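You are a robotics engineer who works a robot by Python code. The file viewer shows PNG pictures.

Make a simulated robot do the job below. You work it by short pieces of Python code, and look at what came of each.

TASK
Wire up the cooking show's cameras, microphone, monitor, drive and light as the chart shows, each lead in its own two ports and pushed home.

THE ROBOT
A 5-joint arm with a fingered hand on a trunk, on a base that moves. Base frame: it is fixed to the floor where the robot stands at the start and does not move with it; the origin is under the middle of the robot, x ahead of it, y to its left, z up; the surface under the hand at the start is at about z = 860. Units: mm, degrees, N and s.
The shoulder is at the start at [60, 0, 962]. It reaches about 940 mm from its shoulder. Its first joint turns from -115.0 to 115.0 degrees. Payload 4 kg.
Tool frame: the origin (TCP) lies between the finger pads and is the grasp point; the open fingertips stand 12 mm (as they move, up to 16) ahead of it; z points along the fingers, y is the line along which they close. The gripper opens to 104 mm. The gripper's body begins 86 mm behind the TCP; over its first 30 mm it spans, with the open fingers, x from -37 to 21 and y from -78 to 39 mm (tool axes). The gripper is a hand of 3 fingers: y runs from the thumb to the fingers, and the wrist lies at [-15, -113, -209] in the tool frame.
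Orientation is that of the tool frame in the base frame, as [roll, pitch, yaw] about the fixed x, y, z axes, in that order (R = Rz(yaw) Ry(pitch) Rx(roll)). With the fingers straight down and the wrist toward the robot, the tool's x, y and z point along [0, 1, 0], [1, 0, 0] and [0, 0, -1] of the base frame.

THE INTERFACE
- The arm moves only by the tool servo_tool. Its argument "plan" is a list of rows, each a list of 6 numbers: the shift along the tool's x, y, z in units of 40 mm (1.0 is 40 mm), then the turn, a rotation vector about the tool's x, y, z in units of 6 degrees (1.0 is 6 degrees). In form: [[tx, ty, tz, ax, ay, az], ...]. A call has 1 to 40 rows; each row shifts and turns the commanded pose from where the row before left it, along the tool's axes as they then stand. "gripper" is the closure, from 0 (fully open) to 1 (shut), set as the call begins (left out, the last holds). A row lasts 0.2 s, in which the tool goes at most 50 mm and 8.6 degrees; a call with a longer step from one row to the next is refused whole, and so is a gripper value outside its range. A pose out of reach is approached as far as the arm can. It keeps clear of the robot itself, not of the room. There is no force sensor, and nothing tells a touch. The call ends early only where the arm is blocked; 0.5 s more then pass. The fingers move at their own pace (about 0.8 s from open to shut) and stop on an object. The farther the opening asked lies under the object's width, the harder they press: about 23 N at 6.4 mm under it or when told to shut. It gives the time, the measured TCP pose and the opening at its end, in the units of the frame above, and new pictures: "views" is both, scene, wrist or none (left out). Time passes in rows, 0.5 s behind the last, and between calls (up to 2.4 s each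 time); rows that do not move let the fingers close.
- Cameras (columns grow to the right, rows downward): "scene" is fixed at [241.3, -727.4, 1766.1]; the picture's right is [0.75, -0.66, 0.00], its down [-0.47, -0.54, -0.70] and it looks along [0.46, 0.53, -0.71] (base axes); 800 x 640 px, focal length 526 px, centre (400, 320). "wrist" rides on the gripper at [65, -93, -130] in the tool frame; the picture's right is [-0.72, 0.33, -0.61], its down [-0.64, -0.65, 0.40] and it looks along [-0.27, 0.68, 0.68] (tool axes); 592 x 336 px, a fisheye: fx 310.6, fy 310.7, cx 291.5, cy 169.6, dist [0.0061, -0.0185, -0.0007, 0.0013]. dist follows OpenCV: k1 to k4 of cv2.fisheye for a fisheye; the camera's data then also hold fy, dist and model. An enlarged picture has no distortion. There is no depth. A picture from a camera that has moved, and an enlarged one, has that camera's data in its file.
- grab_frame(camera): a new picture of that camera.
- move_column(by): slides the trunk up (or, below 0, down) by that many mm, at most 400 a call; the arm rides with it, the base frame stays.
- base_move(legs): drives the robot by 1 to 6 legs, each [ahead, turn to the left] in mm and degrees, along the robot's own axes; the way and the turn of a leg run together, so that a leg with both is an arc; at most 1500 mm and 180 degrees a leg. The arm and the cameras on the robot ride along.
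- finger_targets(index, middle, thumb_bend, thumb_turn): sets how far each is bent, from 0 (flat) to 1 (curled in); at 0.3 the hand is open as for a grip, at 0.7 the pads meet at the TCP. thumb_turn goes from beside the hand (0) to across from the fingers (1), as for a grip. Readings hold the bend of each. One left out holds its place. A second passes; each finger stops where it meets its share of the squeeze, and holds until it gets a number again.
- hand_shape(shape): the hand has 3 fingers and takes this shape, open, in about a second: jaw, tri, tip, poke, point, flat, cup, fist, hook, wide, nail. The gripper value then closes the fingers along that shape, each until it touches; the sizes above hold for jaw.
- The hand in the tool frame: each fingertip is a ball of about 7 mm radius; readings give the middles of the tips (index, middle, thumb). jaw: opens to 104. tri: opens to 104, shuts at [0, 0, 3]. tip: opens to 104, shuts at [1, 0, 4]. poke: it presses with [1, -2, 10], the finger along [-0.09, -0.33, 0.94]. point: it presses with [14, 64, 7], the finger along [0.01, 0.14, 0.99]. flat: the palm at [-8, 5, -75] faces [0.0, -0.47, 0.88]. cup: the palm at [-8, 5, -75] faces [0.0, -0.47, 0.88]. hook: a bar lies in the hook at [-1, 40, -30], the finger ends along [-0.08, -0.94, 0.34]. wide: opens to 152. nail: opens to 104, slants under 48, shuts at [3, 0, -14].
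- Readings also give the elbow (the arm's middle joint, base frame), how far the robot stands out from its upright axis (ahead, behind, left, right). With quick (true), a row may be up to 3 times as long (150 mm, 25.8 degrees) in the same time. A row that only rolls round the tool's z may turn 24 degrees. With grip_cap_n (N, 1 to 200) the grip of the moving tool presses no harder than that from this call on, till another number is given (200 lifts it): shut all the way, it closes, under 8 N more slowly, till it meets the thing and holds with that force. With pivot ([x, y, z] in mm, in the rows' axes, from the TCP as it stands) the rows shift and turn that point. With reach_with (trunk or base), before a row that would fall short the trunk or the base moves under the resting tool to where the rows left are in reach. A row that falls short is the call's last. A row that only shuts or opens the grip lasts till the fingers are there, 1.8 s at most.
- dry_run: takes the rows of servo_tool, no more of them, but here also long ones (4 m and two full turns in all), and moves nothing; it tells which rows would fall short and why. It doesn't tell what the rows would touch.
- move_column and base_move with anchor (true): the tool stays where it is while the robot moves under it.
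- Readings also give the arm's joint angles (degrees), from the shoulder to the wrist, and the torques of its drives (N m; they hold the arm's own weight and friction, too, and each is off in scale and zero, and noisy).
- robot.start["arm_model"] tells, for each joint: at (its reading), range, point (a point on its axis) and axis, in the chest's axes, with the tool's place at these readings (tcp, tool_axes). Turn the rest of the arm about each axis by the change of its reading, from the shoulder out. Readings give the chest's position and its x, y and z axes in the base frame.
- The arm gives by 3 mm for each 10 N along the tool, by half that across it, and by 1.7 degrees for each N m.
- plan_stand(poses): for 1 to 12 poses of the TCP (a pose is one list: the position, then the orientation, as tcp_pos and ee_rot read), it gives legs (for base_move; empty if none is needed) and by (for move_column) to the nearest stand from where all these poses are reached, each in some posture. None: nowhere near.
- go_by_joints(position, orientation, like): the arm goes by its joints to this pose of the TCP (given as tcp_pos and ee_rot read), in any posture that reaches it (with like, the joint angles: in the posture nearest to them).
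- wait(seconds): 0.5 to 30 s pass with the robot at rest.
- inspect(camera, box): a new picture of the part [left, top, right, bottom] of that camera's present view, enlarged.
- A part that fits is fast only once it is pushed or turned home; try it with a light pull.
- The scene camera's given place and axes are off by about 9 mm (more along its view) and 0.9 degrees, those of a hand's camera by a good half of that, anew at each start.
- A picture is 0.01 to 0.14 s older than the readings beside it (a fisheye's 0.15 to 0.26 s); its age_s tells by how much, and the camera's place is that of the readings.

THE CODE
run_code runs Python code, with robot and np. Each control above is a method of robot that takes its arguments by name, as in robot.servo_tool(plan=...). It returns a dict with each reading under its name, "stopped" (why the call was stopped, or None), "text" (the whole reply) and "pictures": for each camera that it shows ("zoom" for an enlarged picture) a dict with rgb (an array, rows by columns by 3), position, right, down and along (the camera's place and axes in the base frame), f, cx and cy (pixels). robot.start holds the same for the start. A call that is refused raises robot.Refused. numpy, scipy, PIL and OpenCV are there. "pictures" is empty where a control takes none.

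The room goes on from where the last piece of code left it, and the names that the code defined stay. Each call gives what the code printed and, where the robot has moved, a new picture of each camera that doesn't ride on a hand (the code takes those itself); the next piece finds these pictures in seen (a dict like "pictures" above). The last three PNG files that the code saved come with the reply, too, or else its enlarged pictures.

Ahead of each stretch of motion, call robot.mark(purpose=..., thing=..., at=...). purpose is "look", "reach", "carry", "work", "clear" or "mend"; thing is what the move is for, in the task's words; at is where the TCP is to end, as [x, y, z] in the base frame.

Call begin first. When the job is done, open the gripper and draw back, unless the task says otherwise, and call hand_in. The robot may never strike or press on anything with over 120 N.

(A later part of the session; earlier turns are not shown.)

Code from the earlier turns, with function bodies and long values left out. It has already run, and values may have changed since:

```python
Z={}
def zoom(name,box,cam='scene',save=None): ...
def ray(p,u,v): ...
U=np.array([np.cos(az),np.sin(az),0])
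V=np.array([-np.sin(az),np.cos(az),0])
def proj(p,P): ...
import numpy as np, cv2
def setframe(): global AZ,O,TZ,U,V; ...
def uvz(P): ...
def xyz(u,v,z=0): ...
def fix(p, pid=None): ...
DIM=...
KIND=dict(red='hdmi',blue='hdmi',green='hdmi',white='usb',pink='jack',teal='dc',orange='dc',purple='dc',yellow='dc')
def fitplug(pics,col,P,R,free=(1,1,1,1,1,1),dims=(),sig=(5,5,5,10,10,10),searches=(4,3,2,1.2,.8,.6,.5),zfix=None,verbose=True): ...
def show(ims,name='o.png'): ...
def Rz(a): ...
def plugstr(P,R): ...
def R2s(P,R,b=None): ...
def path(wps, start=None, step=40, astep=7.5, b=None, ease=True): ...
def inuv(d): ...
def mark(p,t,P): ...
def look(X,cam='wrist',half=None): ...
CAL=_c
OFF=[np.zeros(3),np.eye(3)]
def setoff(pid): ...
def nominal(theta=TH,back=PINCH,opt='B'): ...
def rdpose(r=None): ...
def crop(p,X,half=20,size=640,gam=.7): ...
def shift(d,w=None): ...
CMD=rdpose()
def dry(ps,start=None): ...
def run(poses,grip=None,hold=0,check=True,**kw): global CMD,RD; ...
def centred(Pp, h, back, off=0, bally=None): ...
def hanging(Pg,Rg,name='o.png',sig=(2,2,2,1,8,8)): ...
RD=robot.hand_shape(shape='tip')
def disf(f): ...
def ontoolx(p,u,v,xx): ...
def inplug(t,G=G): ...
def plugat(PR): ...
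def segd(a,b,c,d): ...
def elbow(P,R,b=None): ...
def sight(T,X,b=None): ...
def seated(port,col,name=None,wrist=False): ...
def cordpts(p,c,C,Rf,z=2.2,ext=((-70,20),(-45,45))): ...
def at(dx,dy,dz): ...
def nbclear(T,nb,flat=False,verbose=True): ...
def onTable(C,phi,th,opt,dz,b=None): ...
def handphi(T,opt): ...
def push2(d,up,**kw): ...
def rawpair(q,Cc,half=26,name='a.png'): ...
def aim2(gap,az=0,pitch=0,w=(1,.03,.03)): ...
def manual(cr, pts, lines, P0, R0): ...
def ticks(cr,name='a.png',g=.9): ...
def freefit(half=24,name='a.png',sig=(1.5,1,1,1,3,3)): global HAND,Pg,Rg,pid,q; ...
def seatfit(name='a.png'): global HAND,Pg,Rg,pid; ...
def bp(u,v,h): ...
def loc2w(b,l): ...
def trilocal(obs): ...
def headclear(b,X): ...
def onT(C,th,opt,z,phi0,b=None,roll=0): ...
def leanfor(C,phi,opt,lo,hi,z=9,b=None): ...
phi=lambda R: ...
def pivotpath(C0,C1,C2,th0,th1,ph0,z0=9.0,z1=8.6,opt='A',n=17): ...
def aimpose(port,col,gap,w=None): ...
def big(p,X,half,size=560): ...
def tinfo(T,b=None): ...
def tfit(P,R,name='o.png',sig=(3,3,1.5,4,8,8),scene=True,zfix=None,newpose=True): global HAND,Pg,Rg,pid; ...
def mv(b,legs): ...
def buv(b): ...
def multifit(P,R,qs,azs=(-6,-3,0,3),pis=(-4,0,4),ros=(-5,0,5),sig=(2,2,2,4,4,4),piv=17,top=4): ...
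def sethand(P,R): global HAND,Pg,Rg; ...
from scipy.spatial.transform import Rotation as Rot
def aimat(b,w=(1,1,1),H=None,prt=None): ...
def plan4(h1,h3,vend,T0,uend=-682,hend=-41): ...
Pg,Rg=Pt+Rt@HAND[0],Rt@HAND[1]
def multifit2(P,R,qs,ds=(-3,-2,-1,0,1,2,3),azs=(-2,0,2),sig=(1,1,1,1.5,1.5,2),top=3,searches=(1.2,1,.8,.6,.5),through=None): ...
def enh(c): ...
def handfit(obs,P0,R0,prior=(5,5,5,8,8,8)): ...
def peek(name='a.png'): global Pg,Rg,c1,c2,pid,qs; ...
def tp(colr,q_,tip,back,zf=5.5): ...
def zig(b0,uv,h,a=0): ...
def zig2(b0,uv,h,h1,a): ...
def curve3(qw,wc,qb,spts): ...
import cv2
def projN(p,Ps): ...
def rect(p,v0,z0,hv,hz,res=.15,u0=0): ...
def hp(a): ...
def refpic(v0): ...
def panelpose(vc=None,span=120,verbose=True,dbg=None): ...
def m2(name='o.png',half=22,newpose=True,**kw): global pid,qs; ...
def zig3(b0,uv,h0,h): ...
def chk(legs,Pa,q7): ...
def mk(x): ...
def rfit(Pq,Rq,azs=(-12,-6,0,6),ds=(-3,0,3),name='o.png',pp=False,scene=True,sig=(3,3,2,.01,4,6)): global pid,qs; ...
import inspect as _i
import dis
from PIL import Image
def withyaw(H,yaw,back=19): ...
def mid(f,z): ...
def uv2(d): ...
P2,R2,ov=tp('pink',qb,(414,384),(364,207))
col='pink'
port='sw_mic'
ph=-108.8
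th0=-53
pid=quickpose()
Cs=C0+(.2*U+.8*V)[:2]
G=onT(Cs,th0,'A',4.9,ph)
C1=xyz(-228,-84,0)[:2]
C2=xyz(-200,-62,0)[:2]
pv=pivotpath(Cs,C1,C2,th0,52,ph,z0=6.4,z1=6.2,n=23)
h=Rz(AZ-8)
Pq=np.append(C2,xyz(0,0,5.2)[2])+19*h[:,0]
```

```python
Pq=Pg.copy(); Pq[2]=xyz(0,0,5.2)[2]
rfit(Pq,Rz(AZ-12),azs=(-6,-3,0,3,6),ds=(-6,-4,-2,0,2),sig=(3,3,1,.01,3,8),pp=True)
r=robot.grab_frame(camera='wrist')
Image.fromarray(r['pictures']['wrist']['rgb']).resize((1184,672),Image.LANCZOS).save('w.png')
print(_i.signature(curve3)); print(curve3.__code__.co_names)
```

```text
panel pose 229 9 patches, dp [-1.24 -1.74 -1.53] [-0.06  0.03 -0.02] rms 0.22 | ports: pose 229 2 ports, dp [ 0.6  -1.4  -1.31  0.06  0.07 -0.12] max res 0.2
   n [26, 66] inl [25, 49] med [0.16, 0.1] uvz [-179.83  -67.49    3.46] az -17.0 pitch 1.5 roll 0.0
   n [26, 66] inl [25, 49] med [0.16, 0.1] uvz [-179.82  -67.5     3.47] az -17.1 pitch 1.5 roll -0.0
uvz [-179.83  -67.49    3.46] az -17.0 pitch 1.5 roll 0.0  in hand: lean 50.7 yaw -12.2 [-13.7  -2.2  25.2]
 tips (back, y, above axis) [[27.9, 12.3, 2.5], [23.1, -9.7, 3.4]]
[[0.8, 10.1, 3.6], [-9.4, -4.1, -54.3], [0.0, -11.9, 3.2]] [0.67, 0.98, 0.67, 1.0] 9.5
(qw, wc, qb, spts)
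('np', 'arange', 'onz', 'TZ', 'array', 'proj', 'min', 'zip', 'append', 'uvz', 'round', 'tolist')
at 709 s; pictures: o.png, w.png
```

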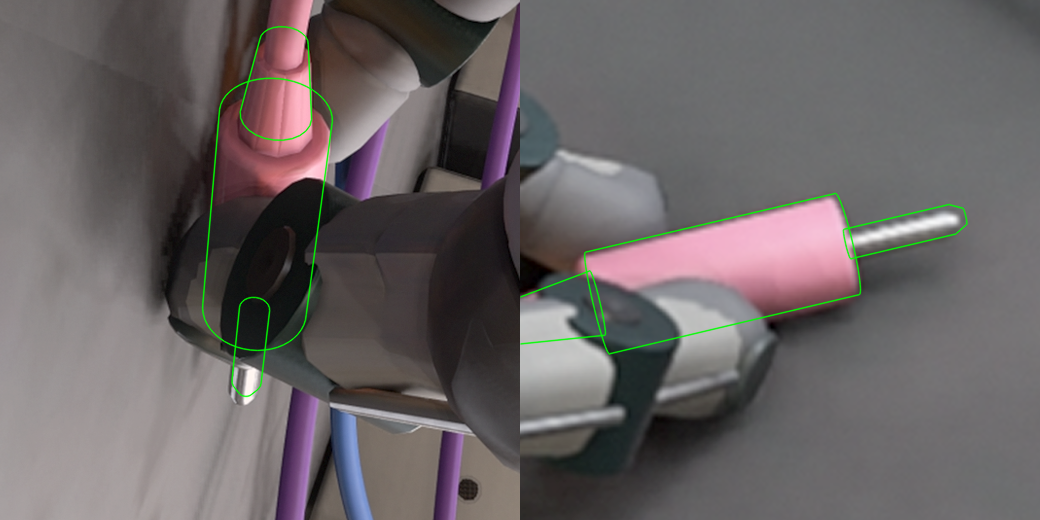

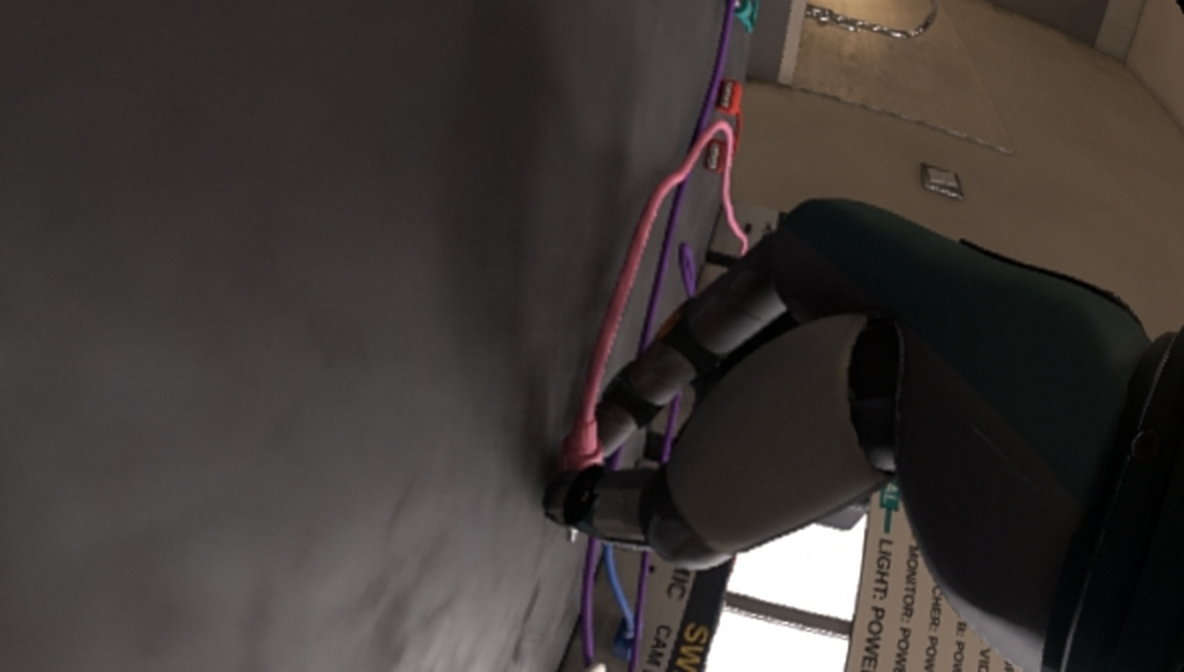

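```python
zoom('k2',[330,240,450,336]); qa=fix(Z['k2']); Image.fromarray(qa['rgb']).save('a.png')
qw=fix(look(xyz(-45,-15,28),'wrist',half=60),pid); Image.fromarray(qw['rgb']).save('b.png')
print(proj(qw,CAL['L']['sw_mic']),proj(qa,CAL['L']['sw_mic']))
```

```text
[289.11 323.65] [549.26 220.44]
at 709 s; pictures: k2.png, a.png, b.png
```

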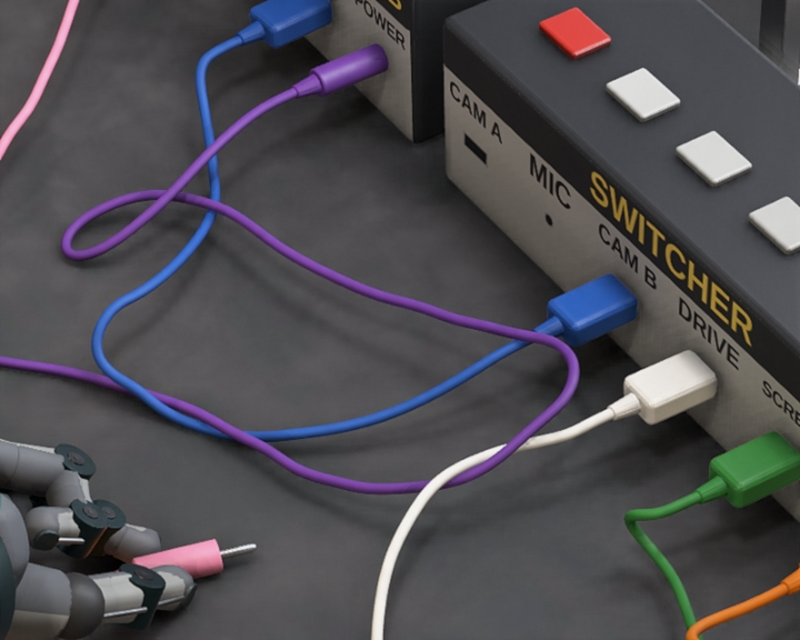

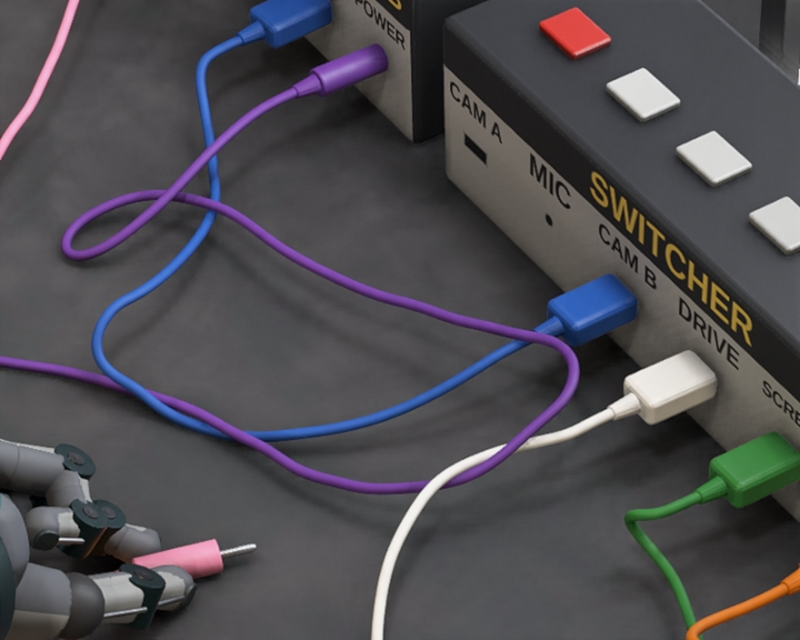

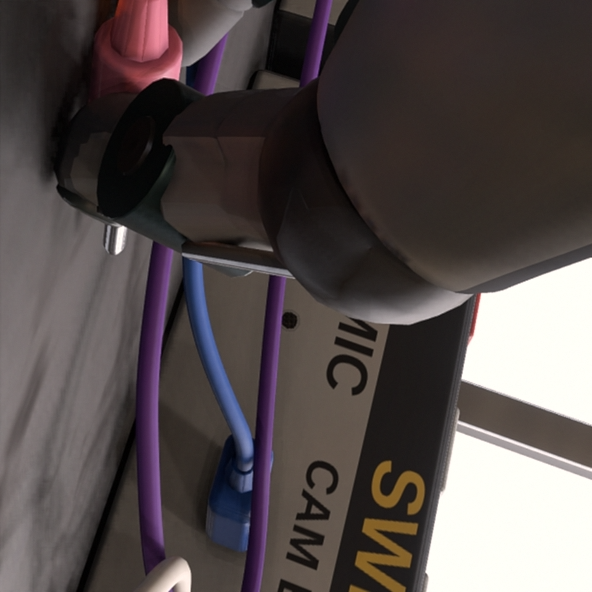

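```python
wc=np.array([(326,0),(310,80),(292,180),(276,280),(270,350),(264,430),(258,510),(252,590)],float)
wc=np.array([np.interp(np.linspace(0,7,141),np.arange(8),wc[:,k]) for k in (0,1)]).T
try:
    print(curve3(qw,wc,qa,[(290,253),(340,280),(380,295),(420,308),(460,320),(500,330),(540,338),(570,360)]))
except Exception as ex:
    import traceback; traceback.print_exc()
wc2=np.array([(212,40),(190,130),(162,245),(151,350),(147,450),(152,540)],float)
wc2=np.array([np.interp(np.linspace(0,5,141),np.arange(6),wc2[:,k]) for k in (0,1)]).T
print(curve3(qw,wc2,qa,[(180,405),(240,437),(300,468),(360,487)]))
```

```text
[[-84.0, 39.0, 20.0, np.float64(4.4)], [-78.0, 14.0, 21.0, np.float64(0.5)], [-71.0, -3.0, 23.0, np.float64(0.2)], [-63.0, -19.0, 25.0, np.float64(0.7)], [-57.0, -36.0, 28.0, np.float64(0.8)], [-50.0, -52.0, 32.0, np.float64(0.5)], [-42.0, -67.0, 36.0, np.float64(0.6)], [-42.0, -85.0, 38.0, np.float64(3.0)]]
[[-158.0, -4.0, 14.0, np.float64(117.5)], [-144.0, -21.0, 4.0, np.float64(0.8)], [-135.0, -49.0, 6.0, np.float64(0.0)], [-124.0, -73.0, 10.0, np.float64(0.3)]]
at 709 s; pictures: none, as the robot has not moved
```

```python
HAND=withyaw(nominal(50.5,23.5,'A'),-10.5,23.5)
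OFF[0]=uv2([-2.2,-.6,-.5]); OFF[1]=np.eye(3)
w_=(1,.12,.12); Lp=CAL['L'][port]
T=aimpose('sw_mic','pink',6,w_); print(tinfo(T))
s0=R2s(*CMD); s1=R2s(*T); u0=uvz(CMD[0])
La=mid(0,u0[2]+10); Lb=mid(.04,u0[2]+25)
ps=[CMD]+path([La],step=11,ease=False)+path([Lb],start=La,step=18,ease=False)+path([mid(.35,54),mid(.82,50),T],start=Lb,step=42)
for p in ps: print(tinfo(p))
assert 'every row' in dry(ps)
mark('carry','pink lead, plug to the switcher MIC port',T[0])
run(ps,check=False,hold=2,grip=1,grip_cap_n=7)
e=m2()
```

```text
aim uvz [-20.04 -11.43  31.22] az -0.5 pitch 0.4 roll -30.2 562
tcp [-44.  -8.  35.] D 562 ok True q [ 28.  45.  85.  12. -92.] beta 38 cam [-167.  -92.  123.]
tcp [-204.  -61.    7.] D 349 ok True q [ 24.  33. 132. -46. -65.] beta 60 cam [-354. -142.   37.]
tcp [-204.  -61.   17.] D 347 ok True q [ 24.  31. 133. -44. -65.] beta 60 cam [-354. -142.   47.]
tcp [-198.  -59.   32.] D 353 ok True q [ 24.  28. 132. -40. -66.] beta 60 cam [-347. -140.   65.]
tcp [-182.  -54.   39.] D 373 ok True q [ 25.  28. 128. -33. -69.] beta 57 cam [-329. -135.   77.]
tcp [-150.  -43.   51.] D 415 ok True q [ 26.  29. 119. -21. -74.] beta 53 cam [-294. -126.  100.]
tcp [-118.  -33.   52.] D 459 ok True q [ 26.  32. 110. -11. -80.] beta 48 cam [-257. -116.  113.]
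tcp [-86. -22.  51.] D 503 ok True q [ 27.  37. 100.  -0. -85.] beta 44 cam [-219. -106.  123.]
tcp [-54. -11.  40.] D 548 ok True q [ 28.  43.  89.   9. -91.] beta 39 cam [-179.  -95.  124.]
tcp [-44.  -8.  35.] D 562 ok True q [ 28.  45.  85.  12. -92.] beta 38 cam [-167.  -92.  123.]
t 711.9 tcp uvz [-46.62  -6.44  34.9 ] err [-2.36  1.65 -0.4 ] [ 0.15 -0.    0.09] late [0.54 0.13 1.06] w 9.1 
 panel pose 230 4 patches, dp [-0.67  0.01 -0.84] [-0.03  0.01  0.01] rms 0.11 | ports: pose 230 1 ports, dp [-0.32 -0.48 -0.99  0.    0.01 -0.01] max res 0.1
   n [35, 48] inl [35, 29] med [0.05, 0.25] uvz [-19.82  -9.48  28.15] az -1.8 pitch 0.4 roll -30.1
   n [35, 49] inl [35, 29] med [0.05, 0.25] uvz [-19.63  -9.37  27.99] az -1.9 pitch 0.4 roll -30.1
uvz [-19.82  -9.48  28.15] az -1.8 pitch 0.4 roll -30.1  in hand: lean 51.2 yaw -11.7 [-12.1  -4.4  25.2]
 tips (back, y, above axis) [[27.3, 14.5, 3.5], [23.0, -7.4, 3.6]]
TIP [-5.78  1.65 -3.07] [-0.33, -16.38, 1.41, -4.57, 0.05, -0.48, -0.09]
at 712 s; pictures: scene, o.png
```

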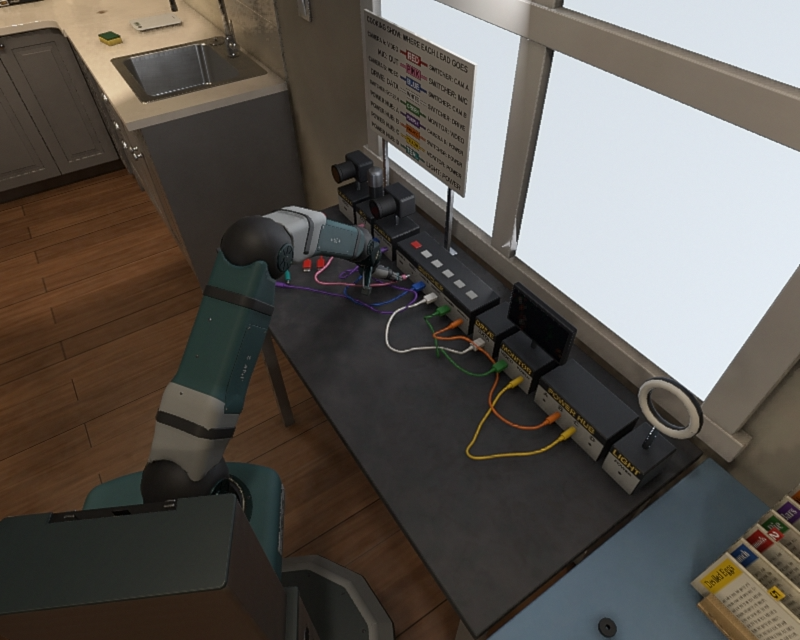

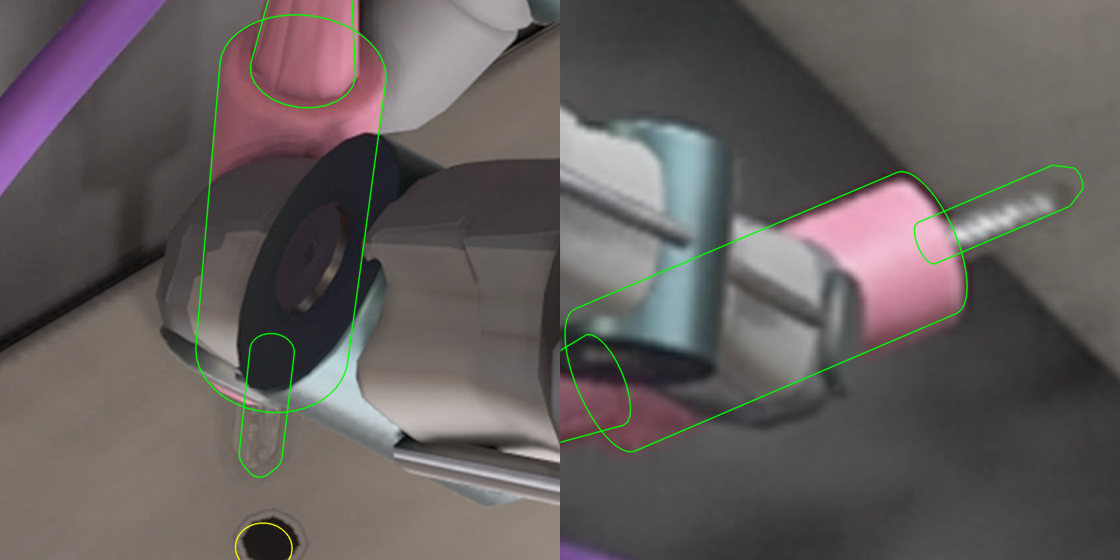

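```python
def tiphole(size=760,half=16,name='a.png',pidk=None):
    global QW,QS,XC
    tl=DIM[KIND[col]]['tl']; XC=(Pg+tl*Rg[:,0]+CAL['L'][port])/2-3*U
    QW=fix(look(XC,'wrist',half=32),pid); QS=fix(look(XC,'scene'))
    ims=[]
    for q in (QW,QS):
        c=crop(q,XC,half=half,size=size,gam=.6)
        ims.append(c)
    return ims
dis.dis(crop)
ims=tiphole()
print(type(ims[0]))
```

```text
1           RESUME                   0

  2           LOAD_FAST                0 (p)
              LOAD_CONST               1 ('f')
              BINARY_SUBSCR
              LOAD_FAST_LOAD_FAST     16 (X, p)
              LOAD_CONST               2 ('position')
              BINARY_SUBSCR
              BINARY_OP               10 (-)
              LOAD_FAST                0 (p)
              LOAD_CONST               3 ('along')
              BINARY_SUBSCR
              BINARY_OP                4 (@)
              BINARY_OP               11 (/)
              STORE_FAST               5 (s)
              LOAD_GLOBAL              1 (proj + NULL)
              LOAD_FAST_LOAD_FAST      1 (p, X)
              CALL                     2
              STORE_FAST_LOAD_FAST    99 (c, size)
              LOAD_CONST               4 (2)
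              LOAD_FAST                2 (half)
              BINARY_OP                5 (*)
              LOAD_FAST                5 (s)
              BINARY_OP                5 (*)
              BINARY_OP               11 (/)
              STORE_FAST               7 (k)

  3           LOAD_GLOBAL              2 (np)
              LOAD_ATTR                5 (array + NULL|self)
              LOAD_FAST                7 (k)
              LOAD_CONST               5 (0)
              LOAD_FAST                3 (size)
              LOAD_CONST               4 (2)
              BINARY_OP               11 (/)
              LOAD_FAST_LOAD_FAST    118 (k, c)
              LOAD_CONST               5 (0)
              BINARY_SUBSCR
              LOAD_CONST               6 (0.5)
              BINARY_OP               10 (-)
              BINARY_OP                5 (*)
              BINARY_OP               10 (-)
              LOAD_CONST               6 (0.5)
              BINARY_OP               10 (-)
              BUILD_LIST               3
              LOAD_CONST               5 (0)
              LOAD_FAST_LOAD_FAST    115 (k, size)
              LOAD_CONST               4 (2)
              BINARY_OP               11 (/)
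              LOAD_FAST_LOAD_FAST    118 (k, c)
              LOAD_CONST               7 (1)
              BINARY_SUBSCR
              LOAD_CONST               6 (0.5)
              BINARY_OP               10 (-)
              BINARY_OP                5 (*)
              BINARY_OP               10 (-)
              LOAD_CONST               6 (0.5)
              BINARY_OP               10 (-)
              BUILD_LIST               3
              BUILD_LIST               2
              CALL                     1
              STORE_FAST               8 (A)
              LOAD_GLOBAL              6 (cv2)
              LOAD_ATTR                9 (warpAffine + NULL|self)
              LOAD_FAST                0 (p)
              LOAD_CONST               8 ('rgb')
              BINARY_SUBSCR
              LOAD_FAST_LOAD_FAST    131 (A, size)
              LOAD_FAST                3 (size)
              BUILD_TUPLE              2
              LOAD_GLOBAL              6 (cv2)
              LOAD_ATTR               10 (INTER_CUBIC)
              LOAD_CONST               9 (('flags',))
              CALL_KW                  4
              STORE_FAST               9 (im)
              LOAD_CONST              10 (255)
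              LOAD_FAST                9 (im)
              LOAD_CONST              11 (255.0)
              BINARY_OP               11 (/)
              LOAD_FAST                4 (gam)
              BINARY_OP                8 (**)
              BINARY_OP                5 (*)
              LOAD_ATTR               13 (astype + NULL|self)
              LOAD_GLOBAL              2 (np)
              LOAD_ATTR               14 (uint8)
              CALL                     1
              STORE_FAST               9 (im)

  4           LOAD_GLOBAL             17 (dict + NULL)
              LOAD_FAST                0 (p)
              CALL                     1
              STORE_FAST_LOAD_FAST   170 (q, q)
              LOAD_ATTR               19 (update + NULL|self)
              LOAD_FAST_LOAD_FAST    144 (im, p)
              LOAD_CONST               1 ('f')
              BINARY_SUBSCR
              LOAD_FAST                7 (k)
              BINARY_OP                5 (*)
              LOAD_FAST                0 (p)
              LOAD_CONST              12 ('cx')
              BINARY_SUBSCR
              LOAD_FAST                6 (c)
              LOAD_CONST               5 (0)
              BINARY_SUBSCR
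              BINARY_OP               10 (-)
              LOAD_FAST                7 (k)
              BINARY_OP                5 (*)
              LOAD_FAST                3 (size)
              LOAD_CONST               4 (2)
              BINARY_OP               11 (/)
              BINARY_OP                0 (+)
              LOAD_FAST                0 (p)
              LOAD_CONST              13 ('cy')
              BINARY_SUBSCR
              LOAD_FAST                6 (c)
              LOAD_CONST               7 (1)
              BINARY_SUBSCR
              BINARY_OP               10 (-)
              LOAD_FAST                7 (k)
              BINARY_OP                5 (*)
              LOAD_FAST                3 (size)
              LOAD_CONST               4 (2)
              BINARY_OP               11 (/)
              BINARY_OP                0 (+)
              LOAD_CONST              14 (('rgb', 'f', 'cx', 'cy'))
              CALL_KW                  4
              POP_TOP
              LOAD_FAST               10 (q)
              RETURN_VALUE
<class 'dict'>
at 712 s; pictures: 3543_zoom.png, 3544_zoom.png
```

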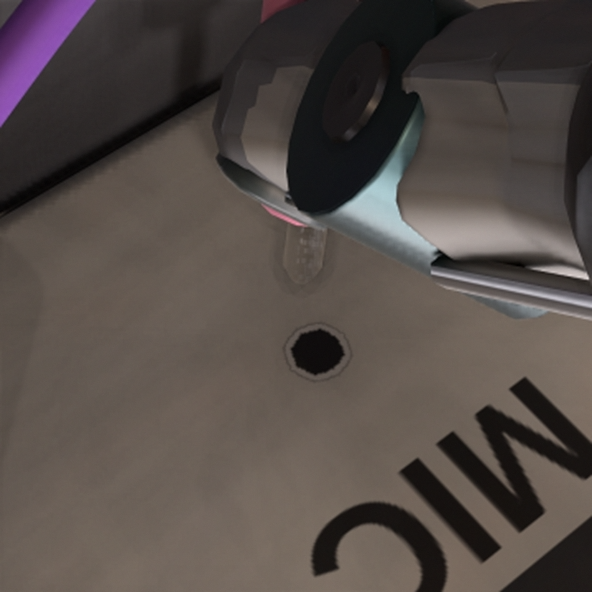

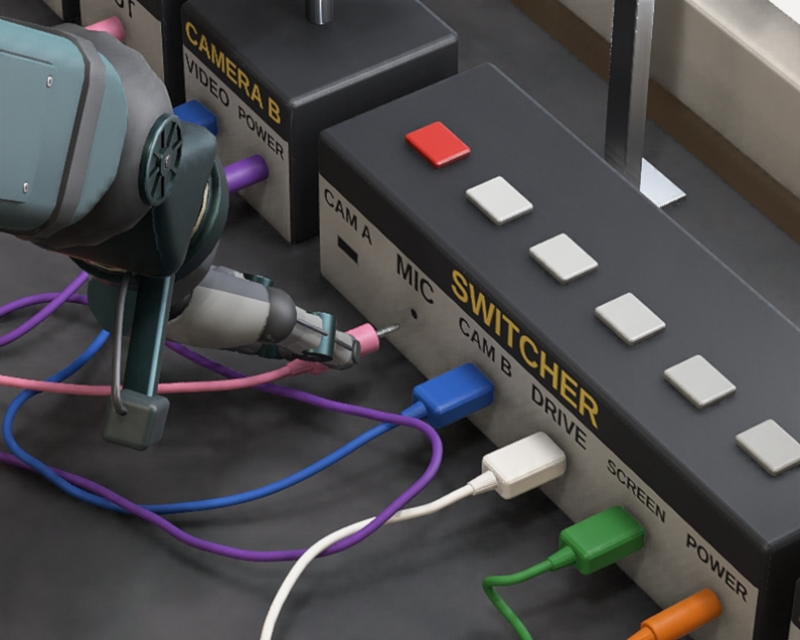

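```python
def tiphole(size=640,half=16,name='a.png'):
    global QW,QS,XC
    tl=DIM[KIND[col]]['tl']; XC=(Pg+tl*Rg[:,0]+CAL['L'][port])/2-4*U
    QW=crop(fix(look(XC,'wrist',half=32),pid),XC,half=half,size=size,gam=.6)
    QS=crop(fix(look(XC,'scene',half=33)),XC,half=half,size=size,gam=.6)
    ims=[]
    for q in (QW,QS):
        im=enh(q['rgb']) if False else q['rgb'].copy()
        print('model tip',proj(q,Pg+tl*Rg[:,0]).round(0),'face',proj(q,Pg).round(0),'hole',proj(q,CAL['L'][port]).round(0))
        for X_,c_ in ((Pg+tl*Rg[:,0],(0,255,0)),(Pg,(0,255,0)),(CAL['L'][port],(255,255,0))):
            x,y=proj(q,X_); cv2.drawMarker(im,(int(round(x)),int(round(y))),c_,cv2.MARKER_CROSS,9,1)
        ims.append(im)
    show(ims,name)
def tri2(tw,hw,ts,hs):
    # tip position from both views, each anchored on the hole
    Lh=CAL['L'][port]; A=np.zeros((3,3)); b=np.zeros(3); rs=[]
    for q,t_,h_ in ((QW,tw,hw),(QS,ts,hs)):
        px=np.array(t_,float)-np.array(h_,float)+proj(q,Lh)
        o,d=ray(q,*px); d=d/np.linalg.norm(d); M=np.eye(3)-np.outer(d,d); A+=M; b+=M@o; rs.append((M,o))
    X_=np.linalg.solve(A,b)
    print('tip-hole',inuv(X_-Lh),'res',[round(float(np.linalg.norm(M@(X_-o))),2) for M,o in rs]); return inuv(X_-Lh)
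tiphole()
```

```text
model tip [312. 305.] face [333. 117.] hole [319. 435.]
model tip [329. 326.] face [ 92. 427.] hole [443. 255.]
at 712 s; pictures: a.png
```

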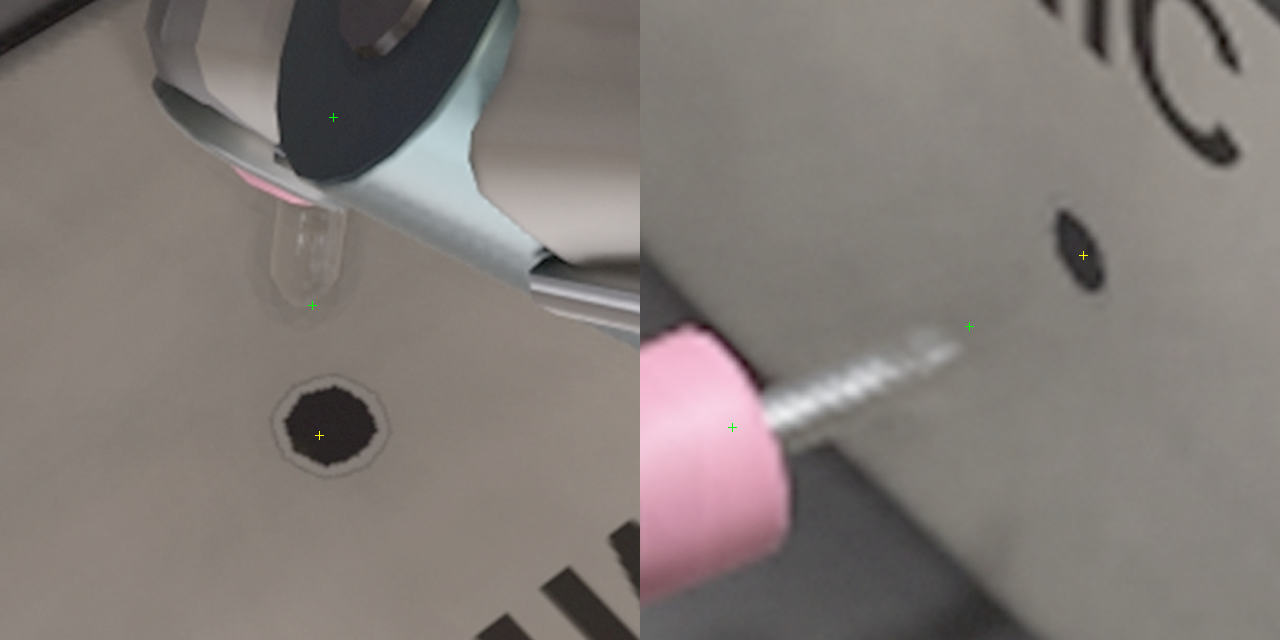

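```python
d1=tri2((302,302),(331,426),(328,336),(440,251))
d2=tri2((302,305),(331,426),(322,340),(440,251))
```

```text
tip-hole [-6.4   0.4  -3.02] res [0.19, 0.19]
tip-hole [-7.14 -0.12 -2.5 ] res [0.15, 0.15]
at 712 s; pictures: none, as the robot has not moved
```

```python
mark('work','pink lead, plug into the switcher MIC port',CMD[0]+20*U)
d=uv2([4.4,-.3,2.7]); run([shift(d,w_)],hold=3)
e=m2('b.png'); tiphole()
```

```text
t 712.8 tcp uvz [-41.77  -7.76  36.32] err [-1.91  0.6  -1.67] [ 0.2  -0.07  0.06] late [ 0.38 -1.44 -2.42] w 9.2 
 panel pose 231 4 patches, dp [-0.08  1.93  1.1 ] [-0.02 -0.01  0.  ] rms 0.14 | ports: pose 231 1 ports, dp [ 0.09  1.33  1.04 -0.   -0.01  0.02] max res 0.1
   n [35, 48] inl [35, 24] med [0.03, 0.32] uvz [-14.29  -8.97  30.96] az -2.6 pitch -0.3 roll -30.2
   n [35, 48] inl [35, 24] med [0.03, 0.33] uvz [-14.3   -9.01  30.96] az -2.7 pitch -0.3 roll -30.2
uvz [-14.29  -8.97  30.96] az -2.6 pitch -0.3 roll -30.2  in hand: lean 52.3 yaw -11.9 [-11.7  -4.2  25.6]
 tips (back, y, above axis) [[27.5, 14.3, 3.5], [23.1, -7.6, 3.7]]
TIP [-0.27  1.95 -0.43] [-0.41, -16.36, 1.31, -4.54, 0.07, -0.45, -0.13]
model tip [328. 356.] face [354. 169.] hole [304. 385.]
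model tip [373. 284.] face [134. 379.] hole [399. 297.]
at 713 s; pictures: scene, b.png, a.png
```

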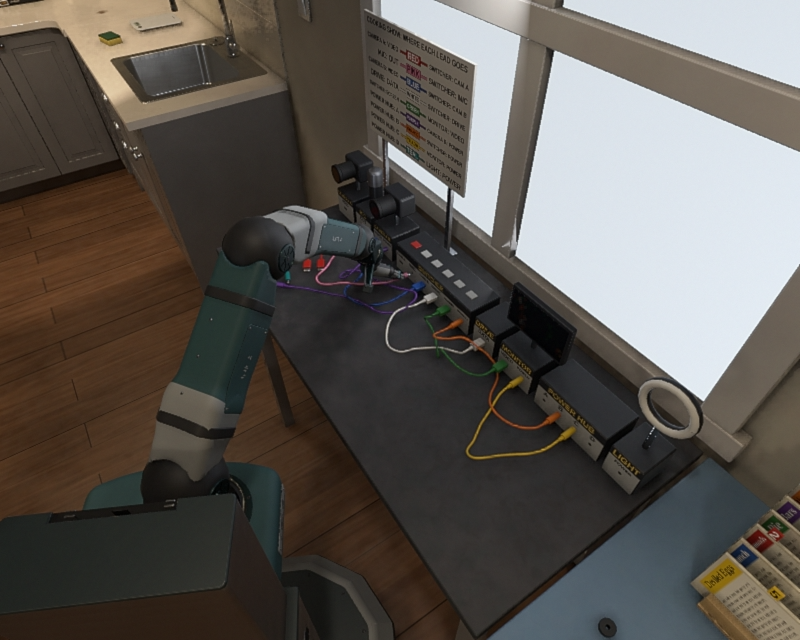

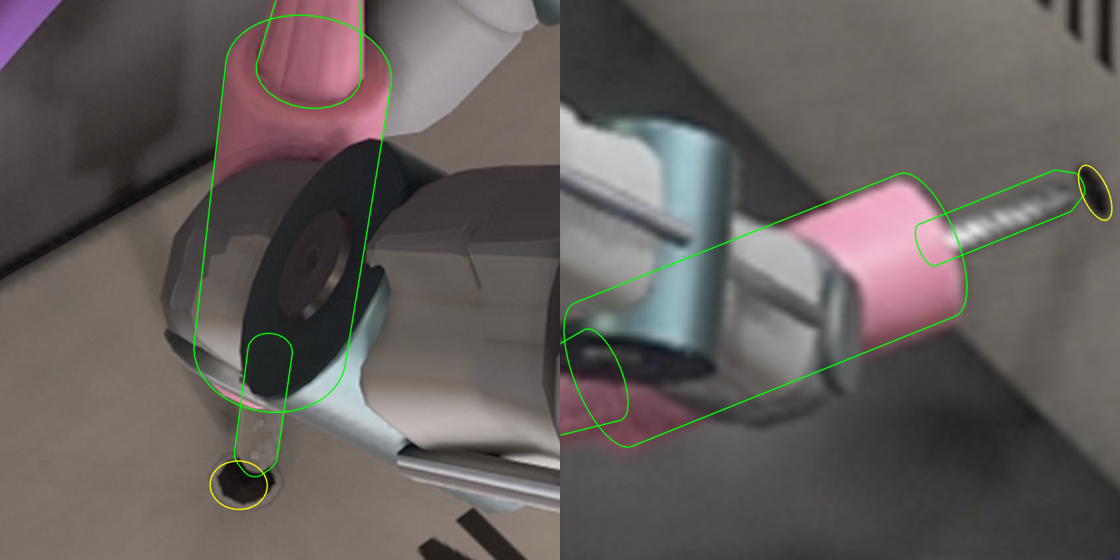

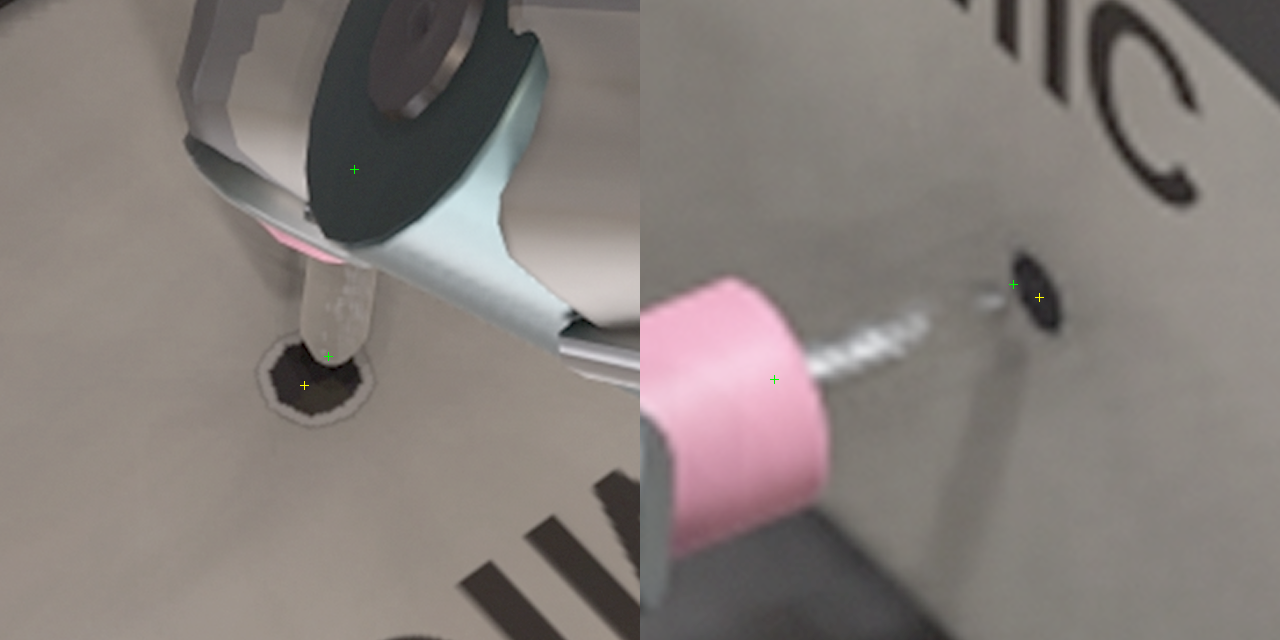

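```python
d1=tri2((332,360),(316,378),(371,293),(397,292))
d2=tri2((332,362),(316,378),(364,296),(397,292))
```

```text
tip-hole [-1.23  0.6   0.25] res [0.12, 0.12]
tip-hole [-1.98  0.14  0.75] res [0.13, 0.13]
at 713 s; pictures: none, as the robot has not moved
```

```python
T1=shift(uv2([1.2,-.4,-.4]),w_); T2=shift(uv2([11,-.9,-.3]),w_)
run([T1]+path([T2],start=T1,step=2.5,ease=False),hold=2,check=False,grip_cap_n=8)
e=m2('b.png')
```

```text
t 714.5 tcp uvz [-31.98  -8.18  38.53] err [-3.12  1.02  0.87] [ 0.14  0.02 -0.09] late [-0.88  0.32 -0.  ] w 6.7 
 panel pose 232 7 patches, dp [ 1.11  0.02 -0.43] [-0.07 -0.    0.01] rms 0.15 | ports: pose 232 0 ports, dp [0. 0. 0. 0. 0. 0.] max res 0.0
   n [5, 5] inl [4, 1] med [0.03, 0.8] uvz [ -6.02 -12.74  32.34] az -1.9 pitch -1.0 roll -30.8
   n [4, 2] inl [4, 0] med [0.12, 0.62] uvz [ -6.16 -13.31  32.32] az -3.6 pitch -0.8 roll -30.8
uvz [ -6.02 -12.74  32.34] az -1.9 pitch -1.0 roll -30.8  in hand: lean 52.4 yaw -10.9 [-9.8 -5.2 23.4]
 tips (back, y, above axis) [[24.4, 10.9, 3.7], [23.1, -2.6, 3.6]]
TIP [ 8.01 -1.64  0.78] [0.43, -15.64, 1.25, -4.59, 0.06, -0.38, -0.11]
at 715 s; pictures: scene, b.png
```

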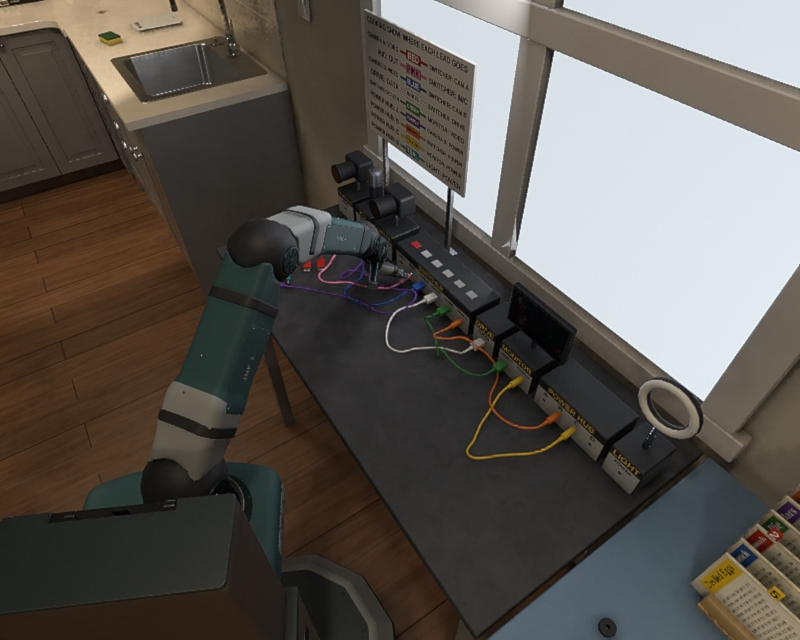

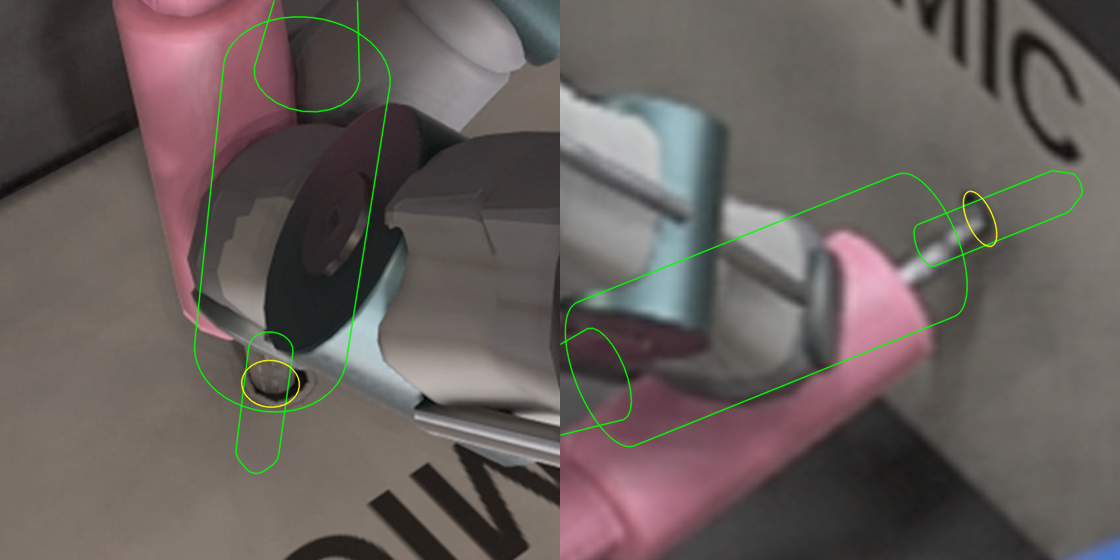

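```python
Xc=Lp-25*U+np.array([0,0,-5])
qw=fix(look(Xc,'wrist',half=60),pid); qsn=fix(look(Xc,'scene',half=40))
Image.fromarray(qw['rgb']).save('a.png'); Image.fromarray(qsn['rgb']).save('b.png')
qs=[fix(look(Xc,'wrist',half=50),pid),fix(look(Xc,'scene',half=33))]
best=[]
for az in (-10,-3,4,11):
  for pit in (8,14,20):
    for gap in (9,11):
        Rq=Rz(AZ+az)@Rot.from_rotvec([0,-np.radians(pit),0]).as_matrix()
        Pq=Lp-gap*Rq[:,0]
        best.append((az,pit,gap,Pq,Rq))
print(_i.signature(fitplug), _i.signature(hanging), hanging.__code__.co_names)
print(RD['fingertips'])
```

```text
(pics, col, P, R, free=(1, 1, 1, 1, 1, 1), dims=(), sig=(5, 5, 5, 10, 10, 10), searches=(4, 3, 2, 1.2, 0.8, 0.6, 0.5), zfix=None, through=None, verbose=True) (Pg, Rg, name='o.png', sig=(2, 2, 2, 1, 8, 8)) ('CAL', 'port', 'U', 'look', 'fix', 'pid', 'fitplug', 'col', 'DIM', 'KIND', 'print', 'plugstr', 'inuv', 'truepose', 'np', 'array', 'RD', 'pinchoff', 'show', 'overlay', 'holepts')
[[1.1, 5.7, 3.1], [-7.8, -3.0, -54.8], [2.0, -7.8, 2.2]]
at 715 s; pictures: a.png, b.png
```

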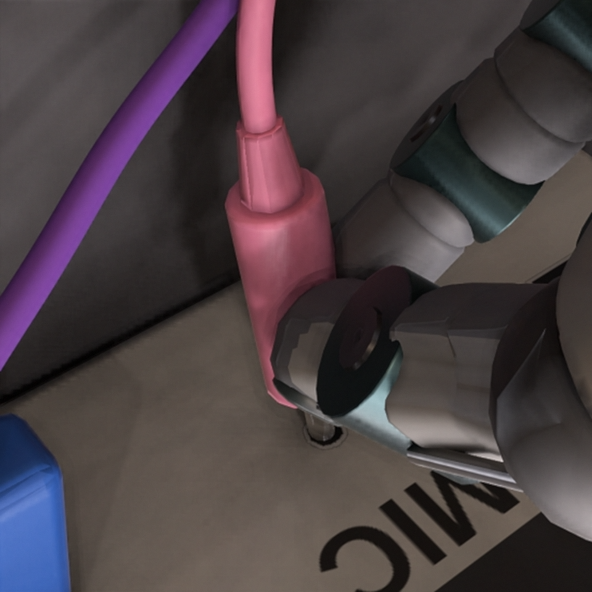

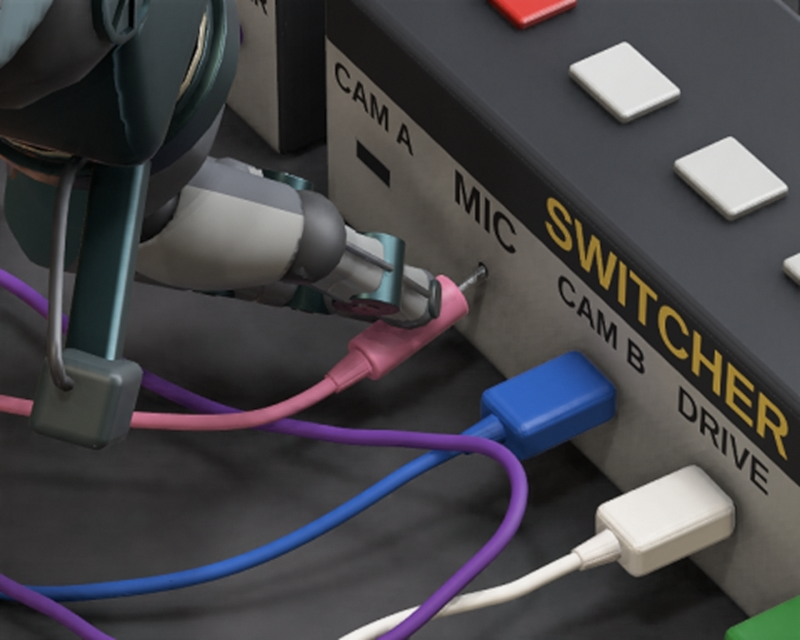

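```python
def tri(q1,p1,q2,p2):
    A=np.zeros((3,3)); b=np.zeros(3)
    for q,p in ((q1,p1),(q2,p2)):
        o,d=ray(q,*p); d=d/np.linalg.norm(d); M=np.eye(3)-np.outer(d,d); A+=M; b+=M@o
    return np.linalg.solve(A,b)
Pr=tri(qw,(260,128),qsn,(332,385)); print('relief end',uvz(Pr))
hx=(Lp+1*U-Pr); print(np.linalg.norm(hx)); hx/=np.linalg.norm(hx)
az=np.degrees(np.arctan2(hx@V,hx@U)); pit=np.degrees(np.arcsin(hx[2])); print(az,pit)
Rq=Rz(AZ+az)@Rot.from_rotvec([0,-np.radians(pit),0]).as_matrix()
rfit(Lp-10.5*hx,Rq,azs=(-5,0,5),ds=(-2,0,2),pp=True,sig=(2,2,2,.01,4,4))
```

```text
relief end [-49.58 -17.    22.38]
51.61134531842572
6.1414859419599415 9.972747625390443
 panel pose 233 7 patches, dp [ 1.12  0.02 -0.44] [-0.07 -0.    0.01] rms 0.15 | ports: pose 233 0 ports, dp [0. 0. 0. 0. 0. 0.] max res 0.0
   n [68, 74] inl [68, 36] med [0.05, 0.31] uvz [ -8.93 -11.51  28.25] az 5.6 pitch 10.9 roll -0.8
   n [68, 75] inl [68, 36] med [0.05, 0.31] uvz [ -8.94 -11.5   28.23] az 5.6 pitch 10.8 roll 0.1
uvz [ -8.93 -11.51  28.25] az 5.6 pitch 10.9 roll -0.8  in hand: lean 38.1 yaw -10.5 [-6.1 -1.6 23.4]
 tips (back, y, above axis) [[19.2, 7.3, 11.5], [18.0, -6.2, 11.7]]
[[1.1, 5.7, 3.1], [-7.8, -3.0, -54.8], [2.0, -7.8, 2.2]] [0.7, 0.98, 0.68, 1.0] 6.7
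at 715 s; pictures: o.png
```

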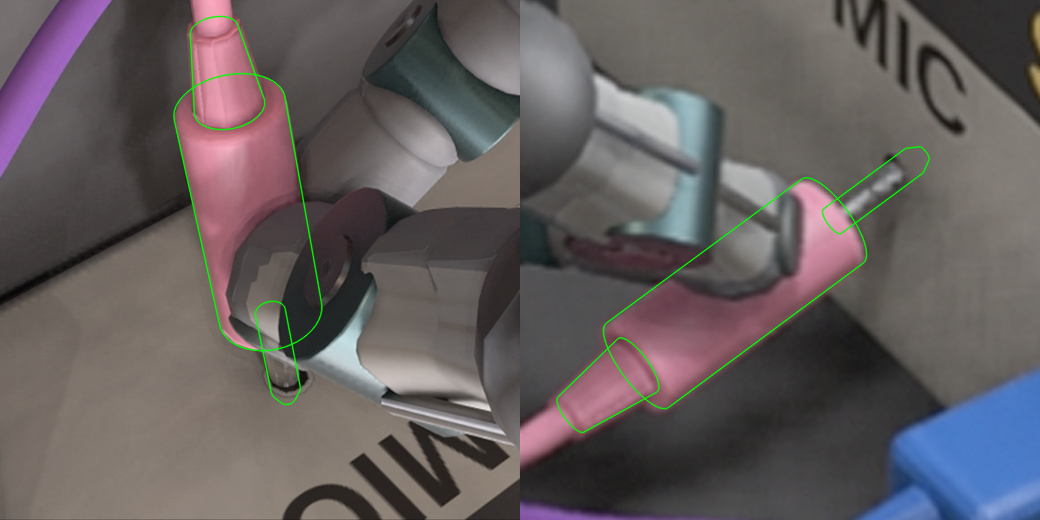

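```python
setoff(pid)
hq=(Rz(AZ+2.5)@Rot.from_rotvec([0,-np.radians(5),0]).as_matrix())[:,0]
T=centred(Lp-9*hq,hq,20,off=0,bally=-.8); print(tinfo(T),tinfo(CMD))
mark('mend','pink lead, plug in the switcher MIC port',T[0])
run([CMD]+path([T],step=4,ease=False),grip=.79,hold=3,check=False)
rfit(Lp-9*hq,Rz(AZ+2.5)@Rot.from_rotvec([0,-np.radians(6),0]).as_matrix(),azs=(-5,0,5),ds=(-2,0,2),pp=True,sig=(2,2,2,.01,5,5))
```

```text
off [-2.    1.04  0.43] [ 0.07 -0.01 -0.08]
tcp [-30. -12.  31.] D 572 ok True q [ 29.  47.  82.  14. -94.] beta 37 cam [-153.  -95.  119.] tcp [-29.  -9.  38.] D 575 ok True q [ 29.  47.  81.  15. -93.] beta 37 cam [-152.  -92.  126.]
t 716.5 tcp uvz [-30.57 -11.04  29.98] err [-0.75  1.16 -0.54] [0.23 0.05 0.15] late [ 2.18 -0.06 -0.76] w 22.8 
 panel pose 234 3 patches, dp [-0.73  0.86  0.63] [-0.03 -0.01  0.  ] rms 0.18 | ports: pose 234 0 ports, dp [0. 0. 0. 0. 0. 0.] max res 0.0
   n [63, 34] inl [63, 4] med [0.04, 0.63] uvz [-11.22 -11.5   31.3 ] az -3.3 pitch 8.8 roll 0.7
   n [63, 35] inl [63, 4] med [0.06, 0.63] uvz [-11.19 -11.14  30.93] az -2.4 pitch 7.9 roll 1.2
uvz [-11.22 -11.5   31.3 ] az -3.3 pitch 8.8 roll 0.7  in hand: lean 44.5 yaw -17.3 [-12.3  -5.   15.1]
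 tips (back, y, above axis) [[23.2, 23.4, 0.9], [12.0, -14.1, -0.3]]
[[-0.8, 18.4, 2.6], [-10.1, -3.1, -47.1], [0.0, -19.1, 3.4]] [0.61, 0.93, 0.61, 1.0] 22.8
at 717 s; pictures: scene, o.png
```

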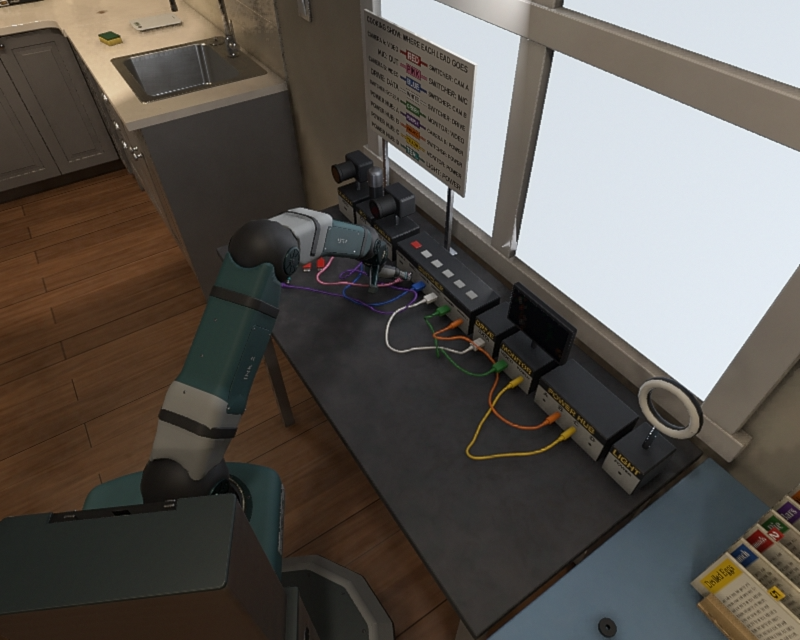

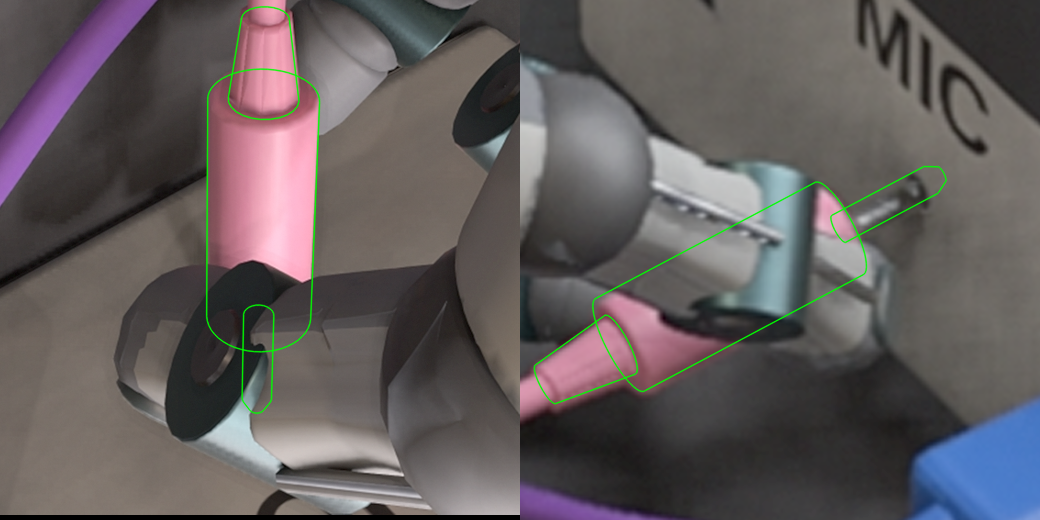

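```python
dis.dis(hanging) if False else None
hanging(Pg,Rg,name='o.png')
print(plugstr(Pg,Rg))
```

```text
fit pink n [65, 36] inl [65, 4] med [0.06, 0.67] d [ 0.1   0.38 -0.52  0.    1.87  1.08] sd [0.35 0.29 0.34 0.76 0.7 ]
uvz [-10.94 -10.84  30.32] az -2.2 pitch 7.0 roll 0.6 tip [2.99 0.19 0.7 ]
 tips (back, y, above axis) [[22.7, 22.3, 1.1], [12.8, -15.2, -0.1]]
uvz [-11.22 -11.5   31.3 ] az -3.3 pitch 8.8 roll 0.7
at 717 s; pictures: o.png
```

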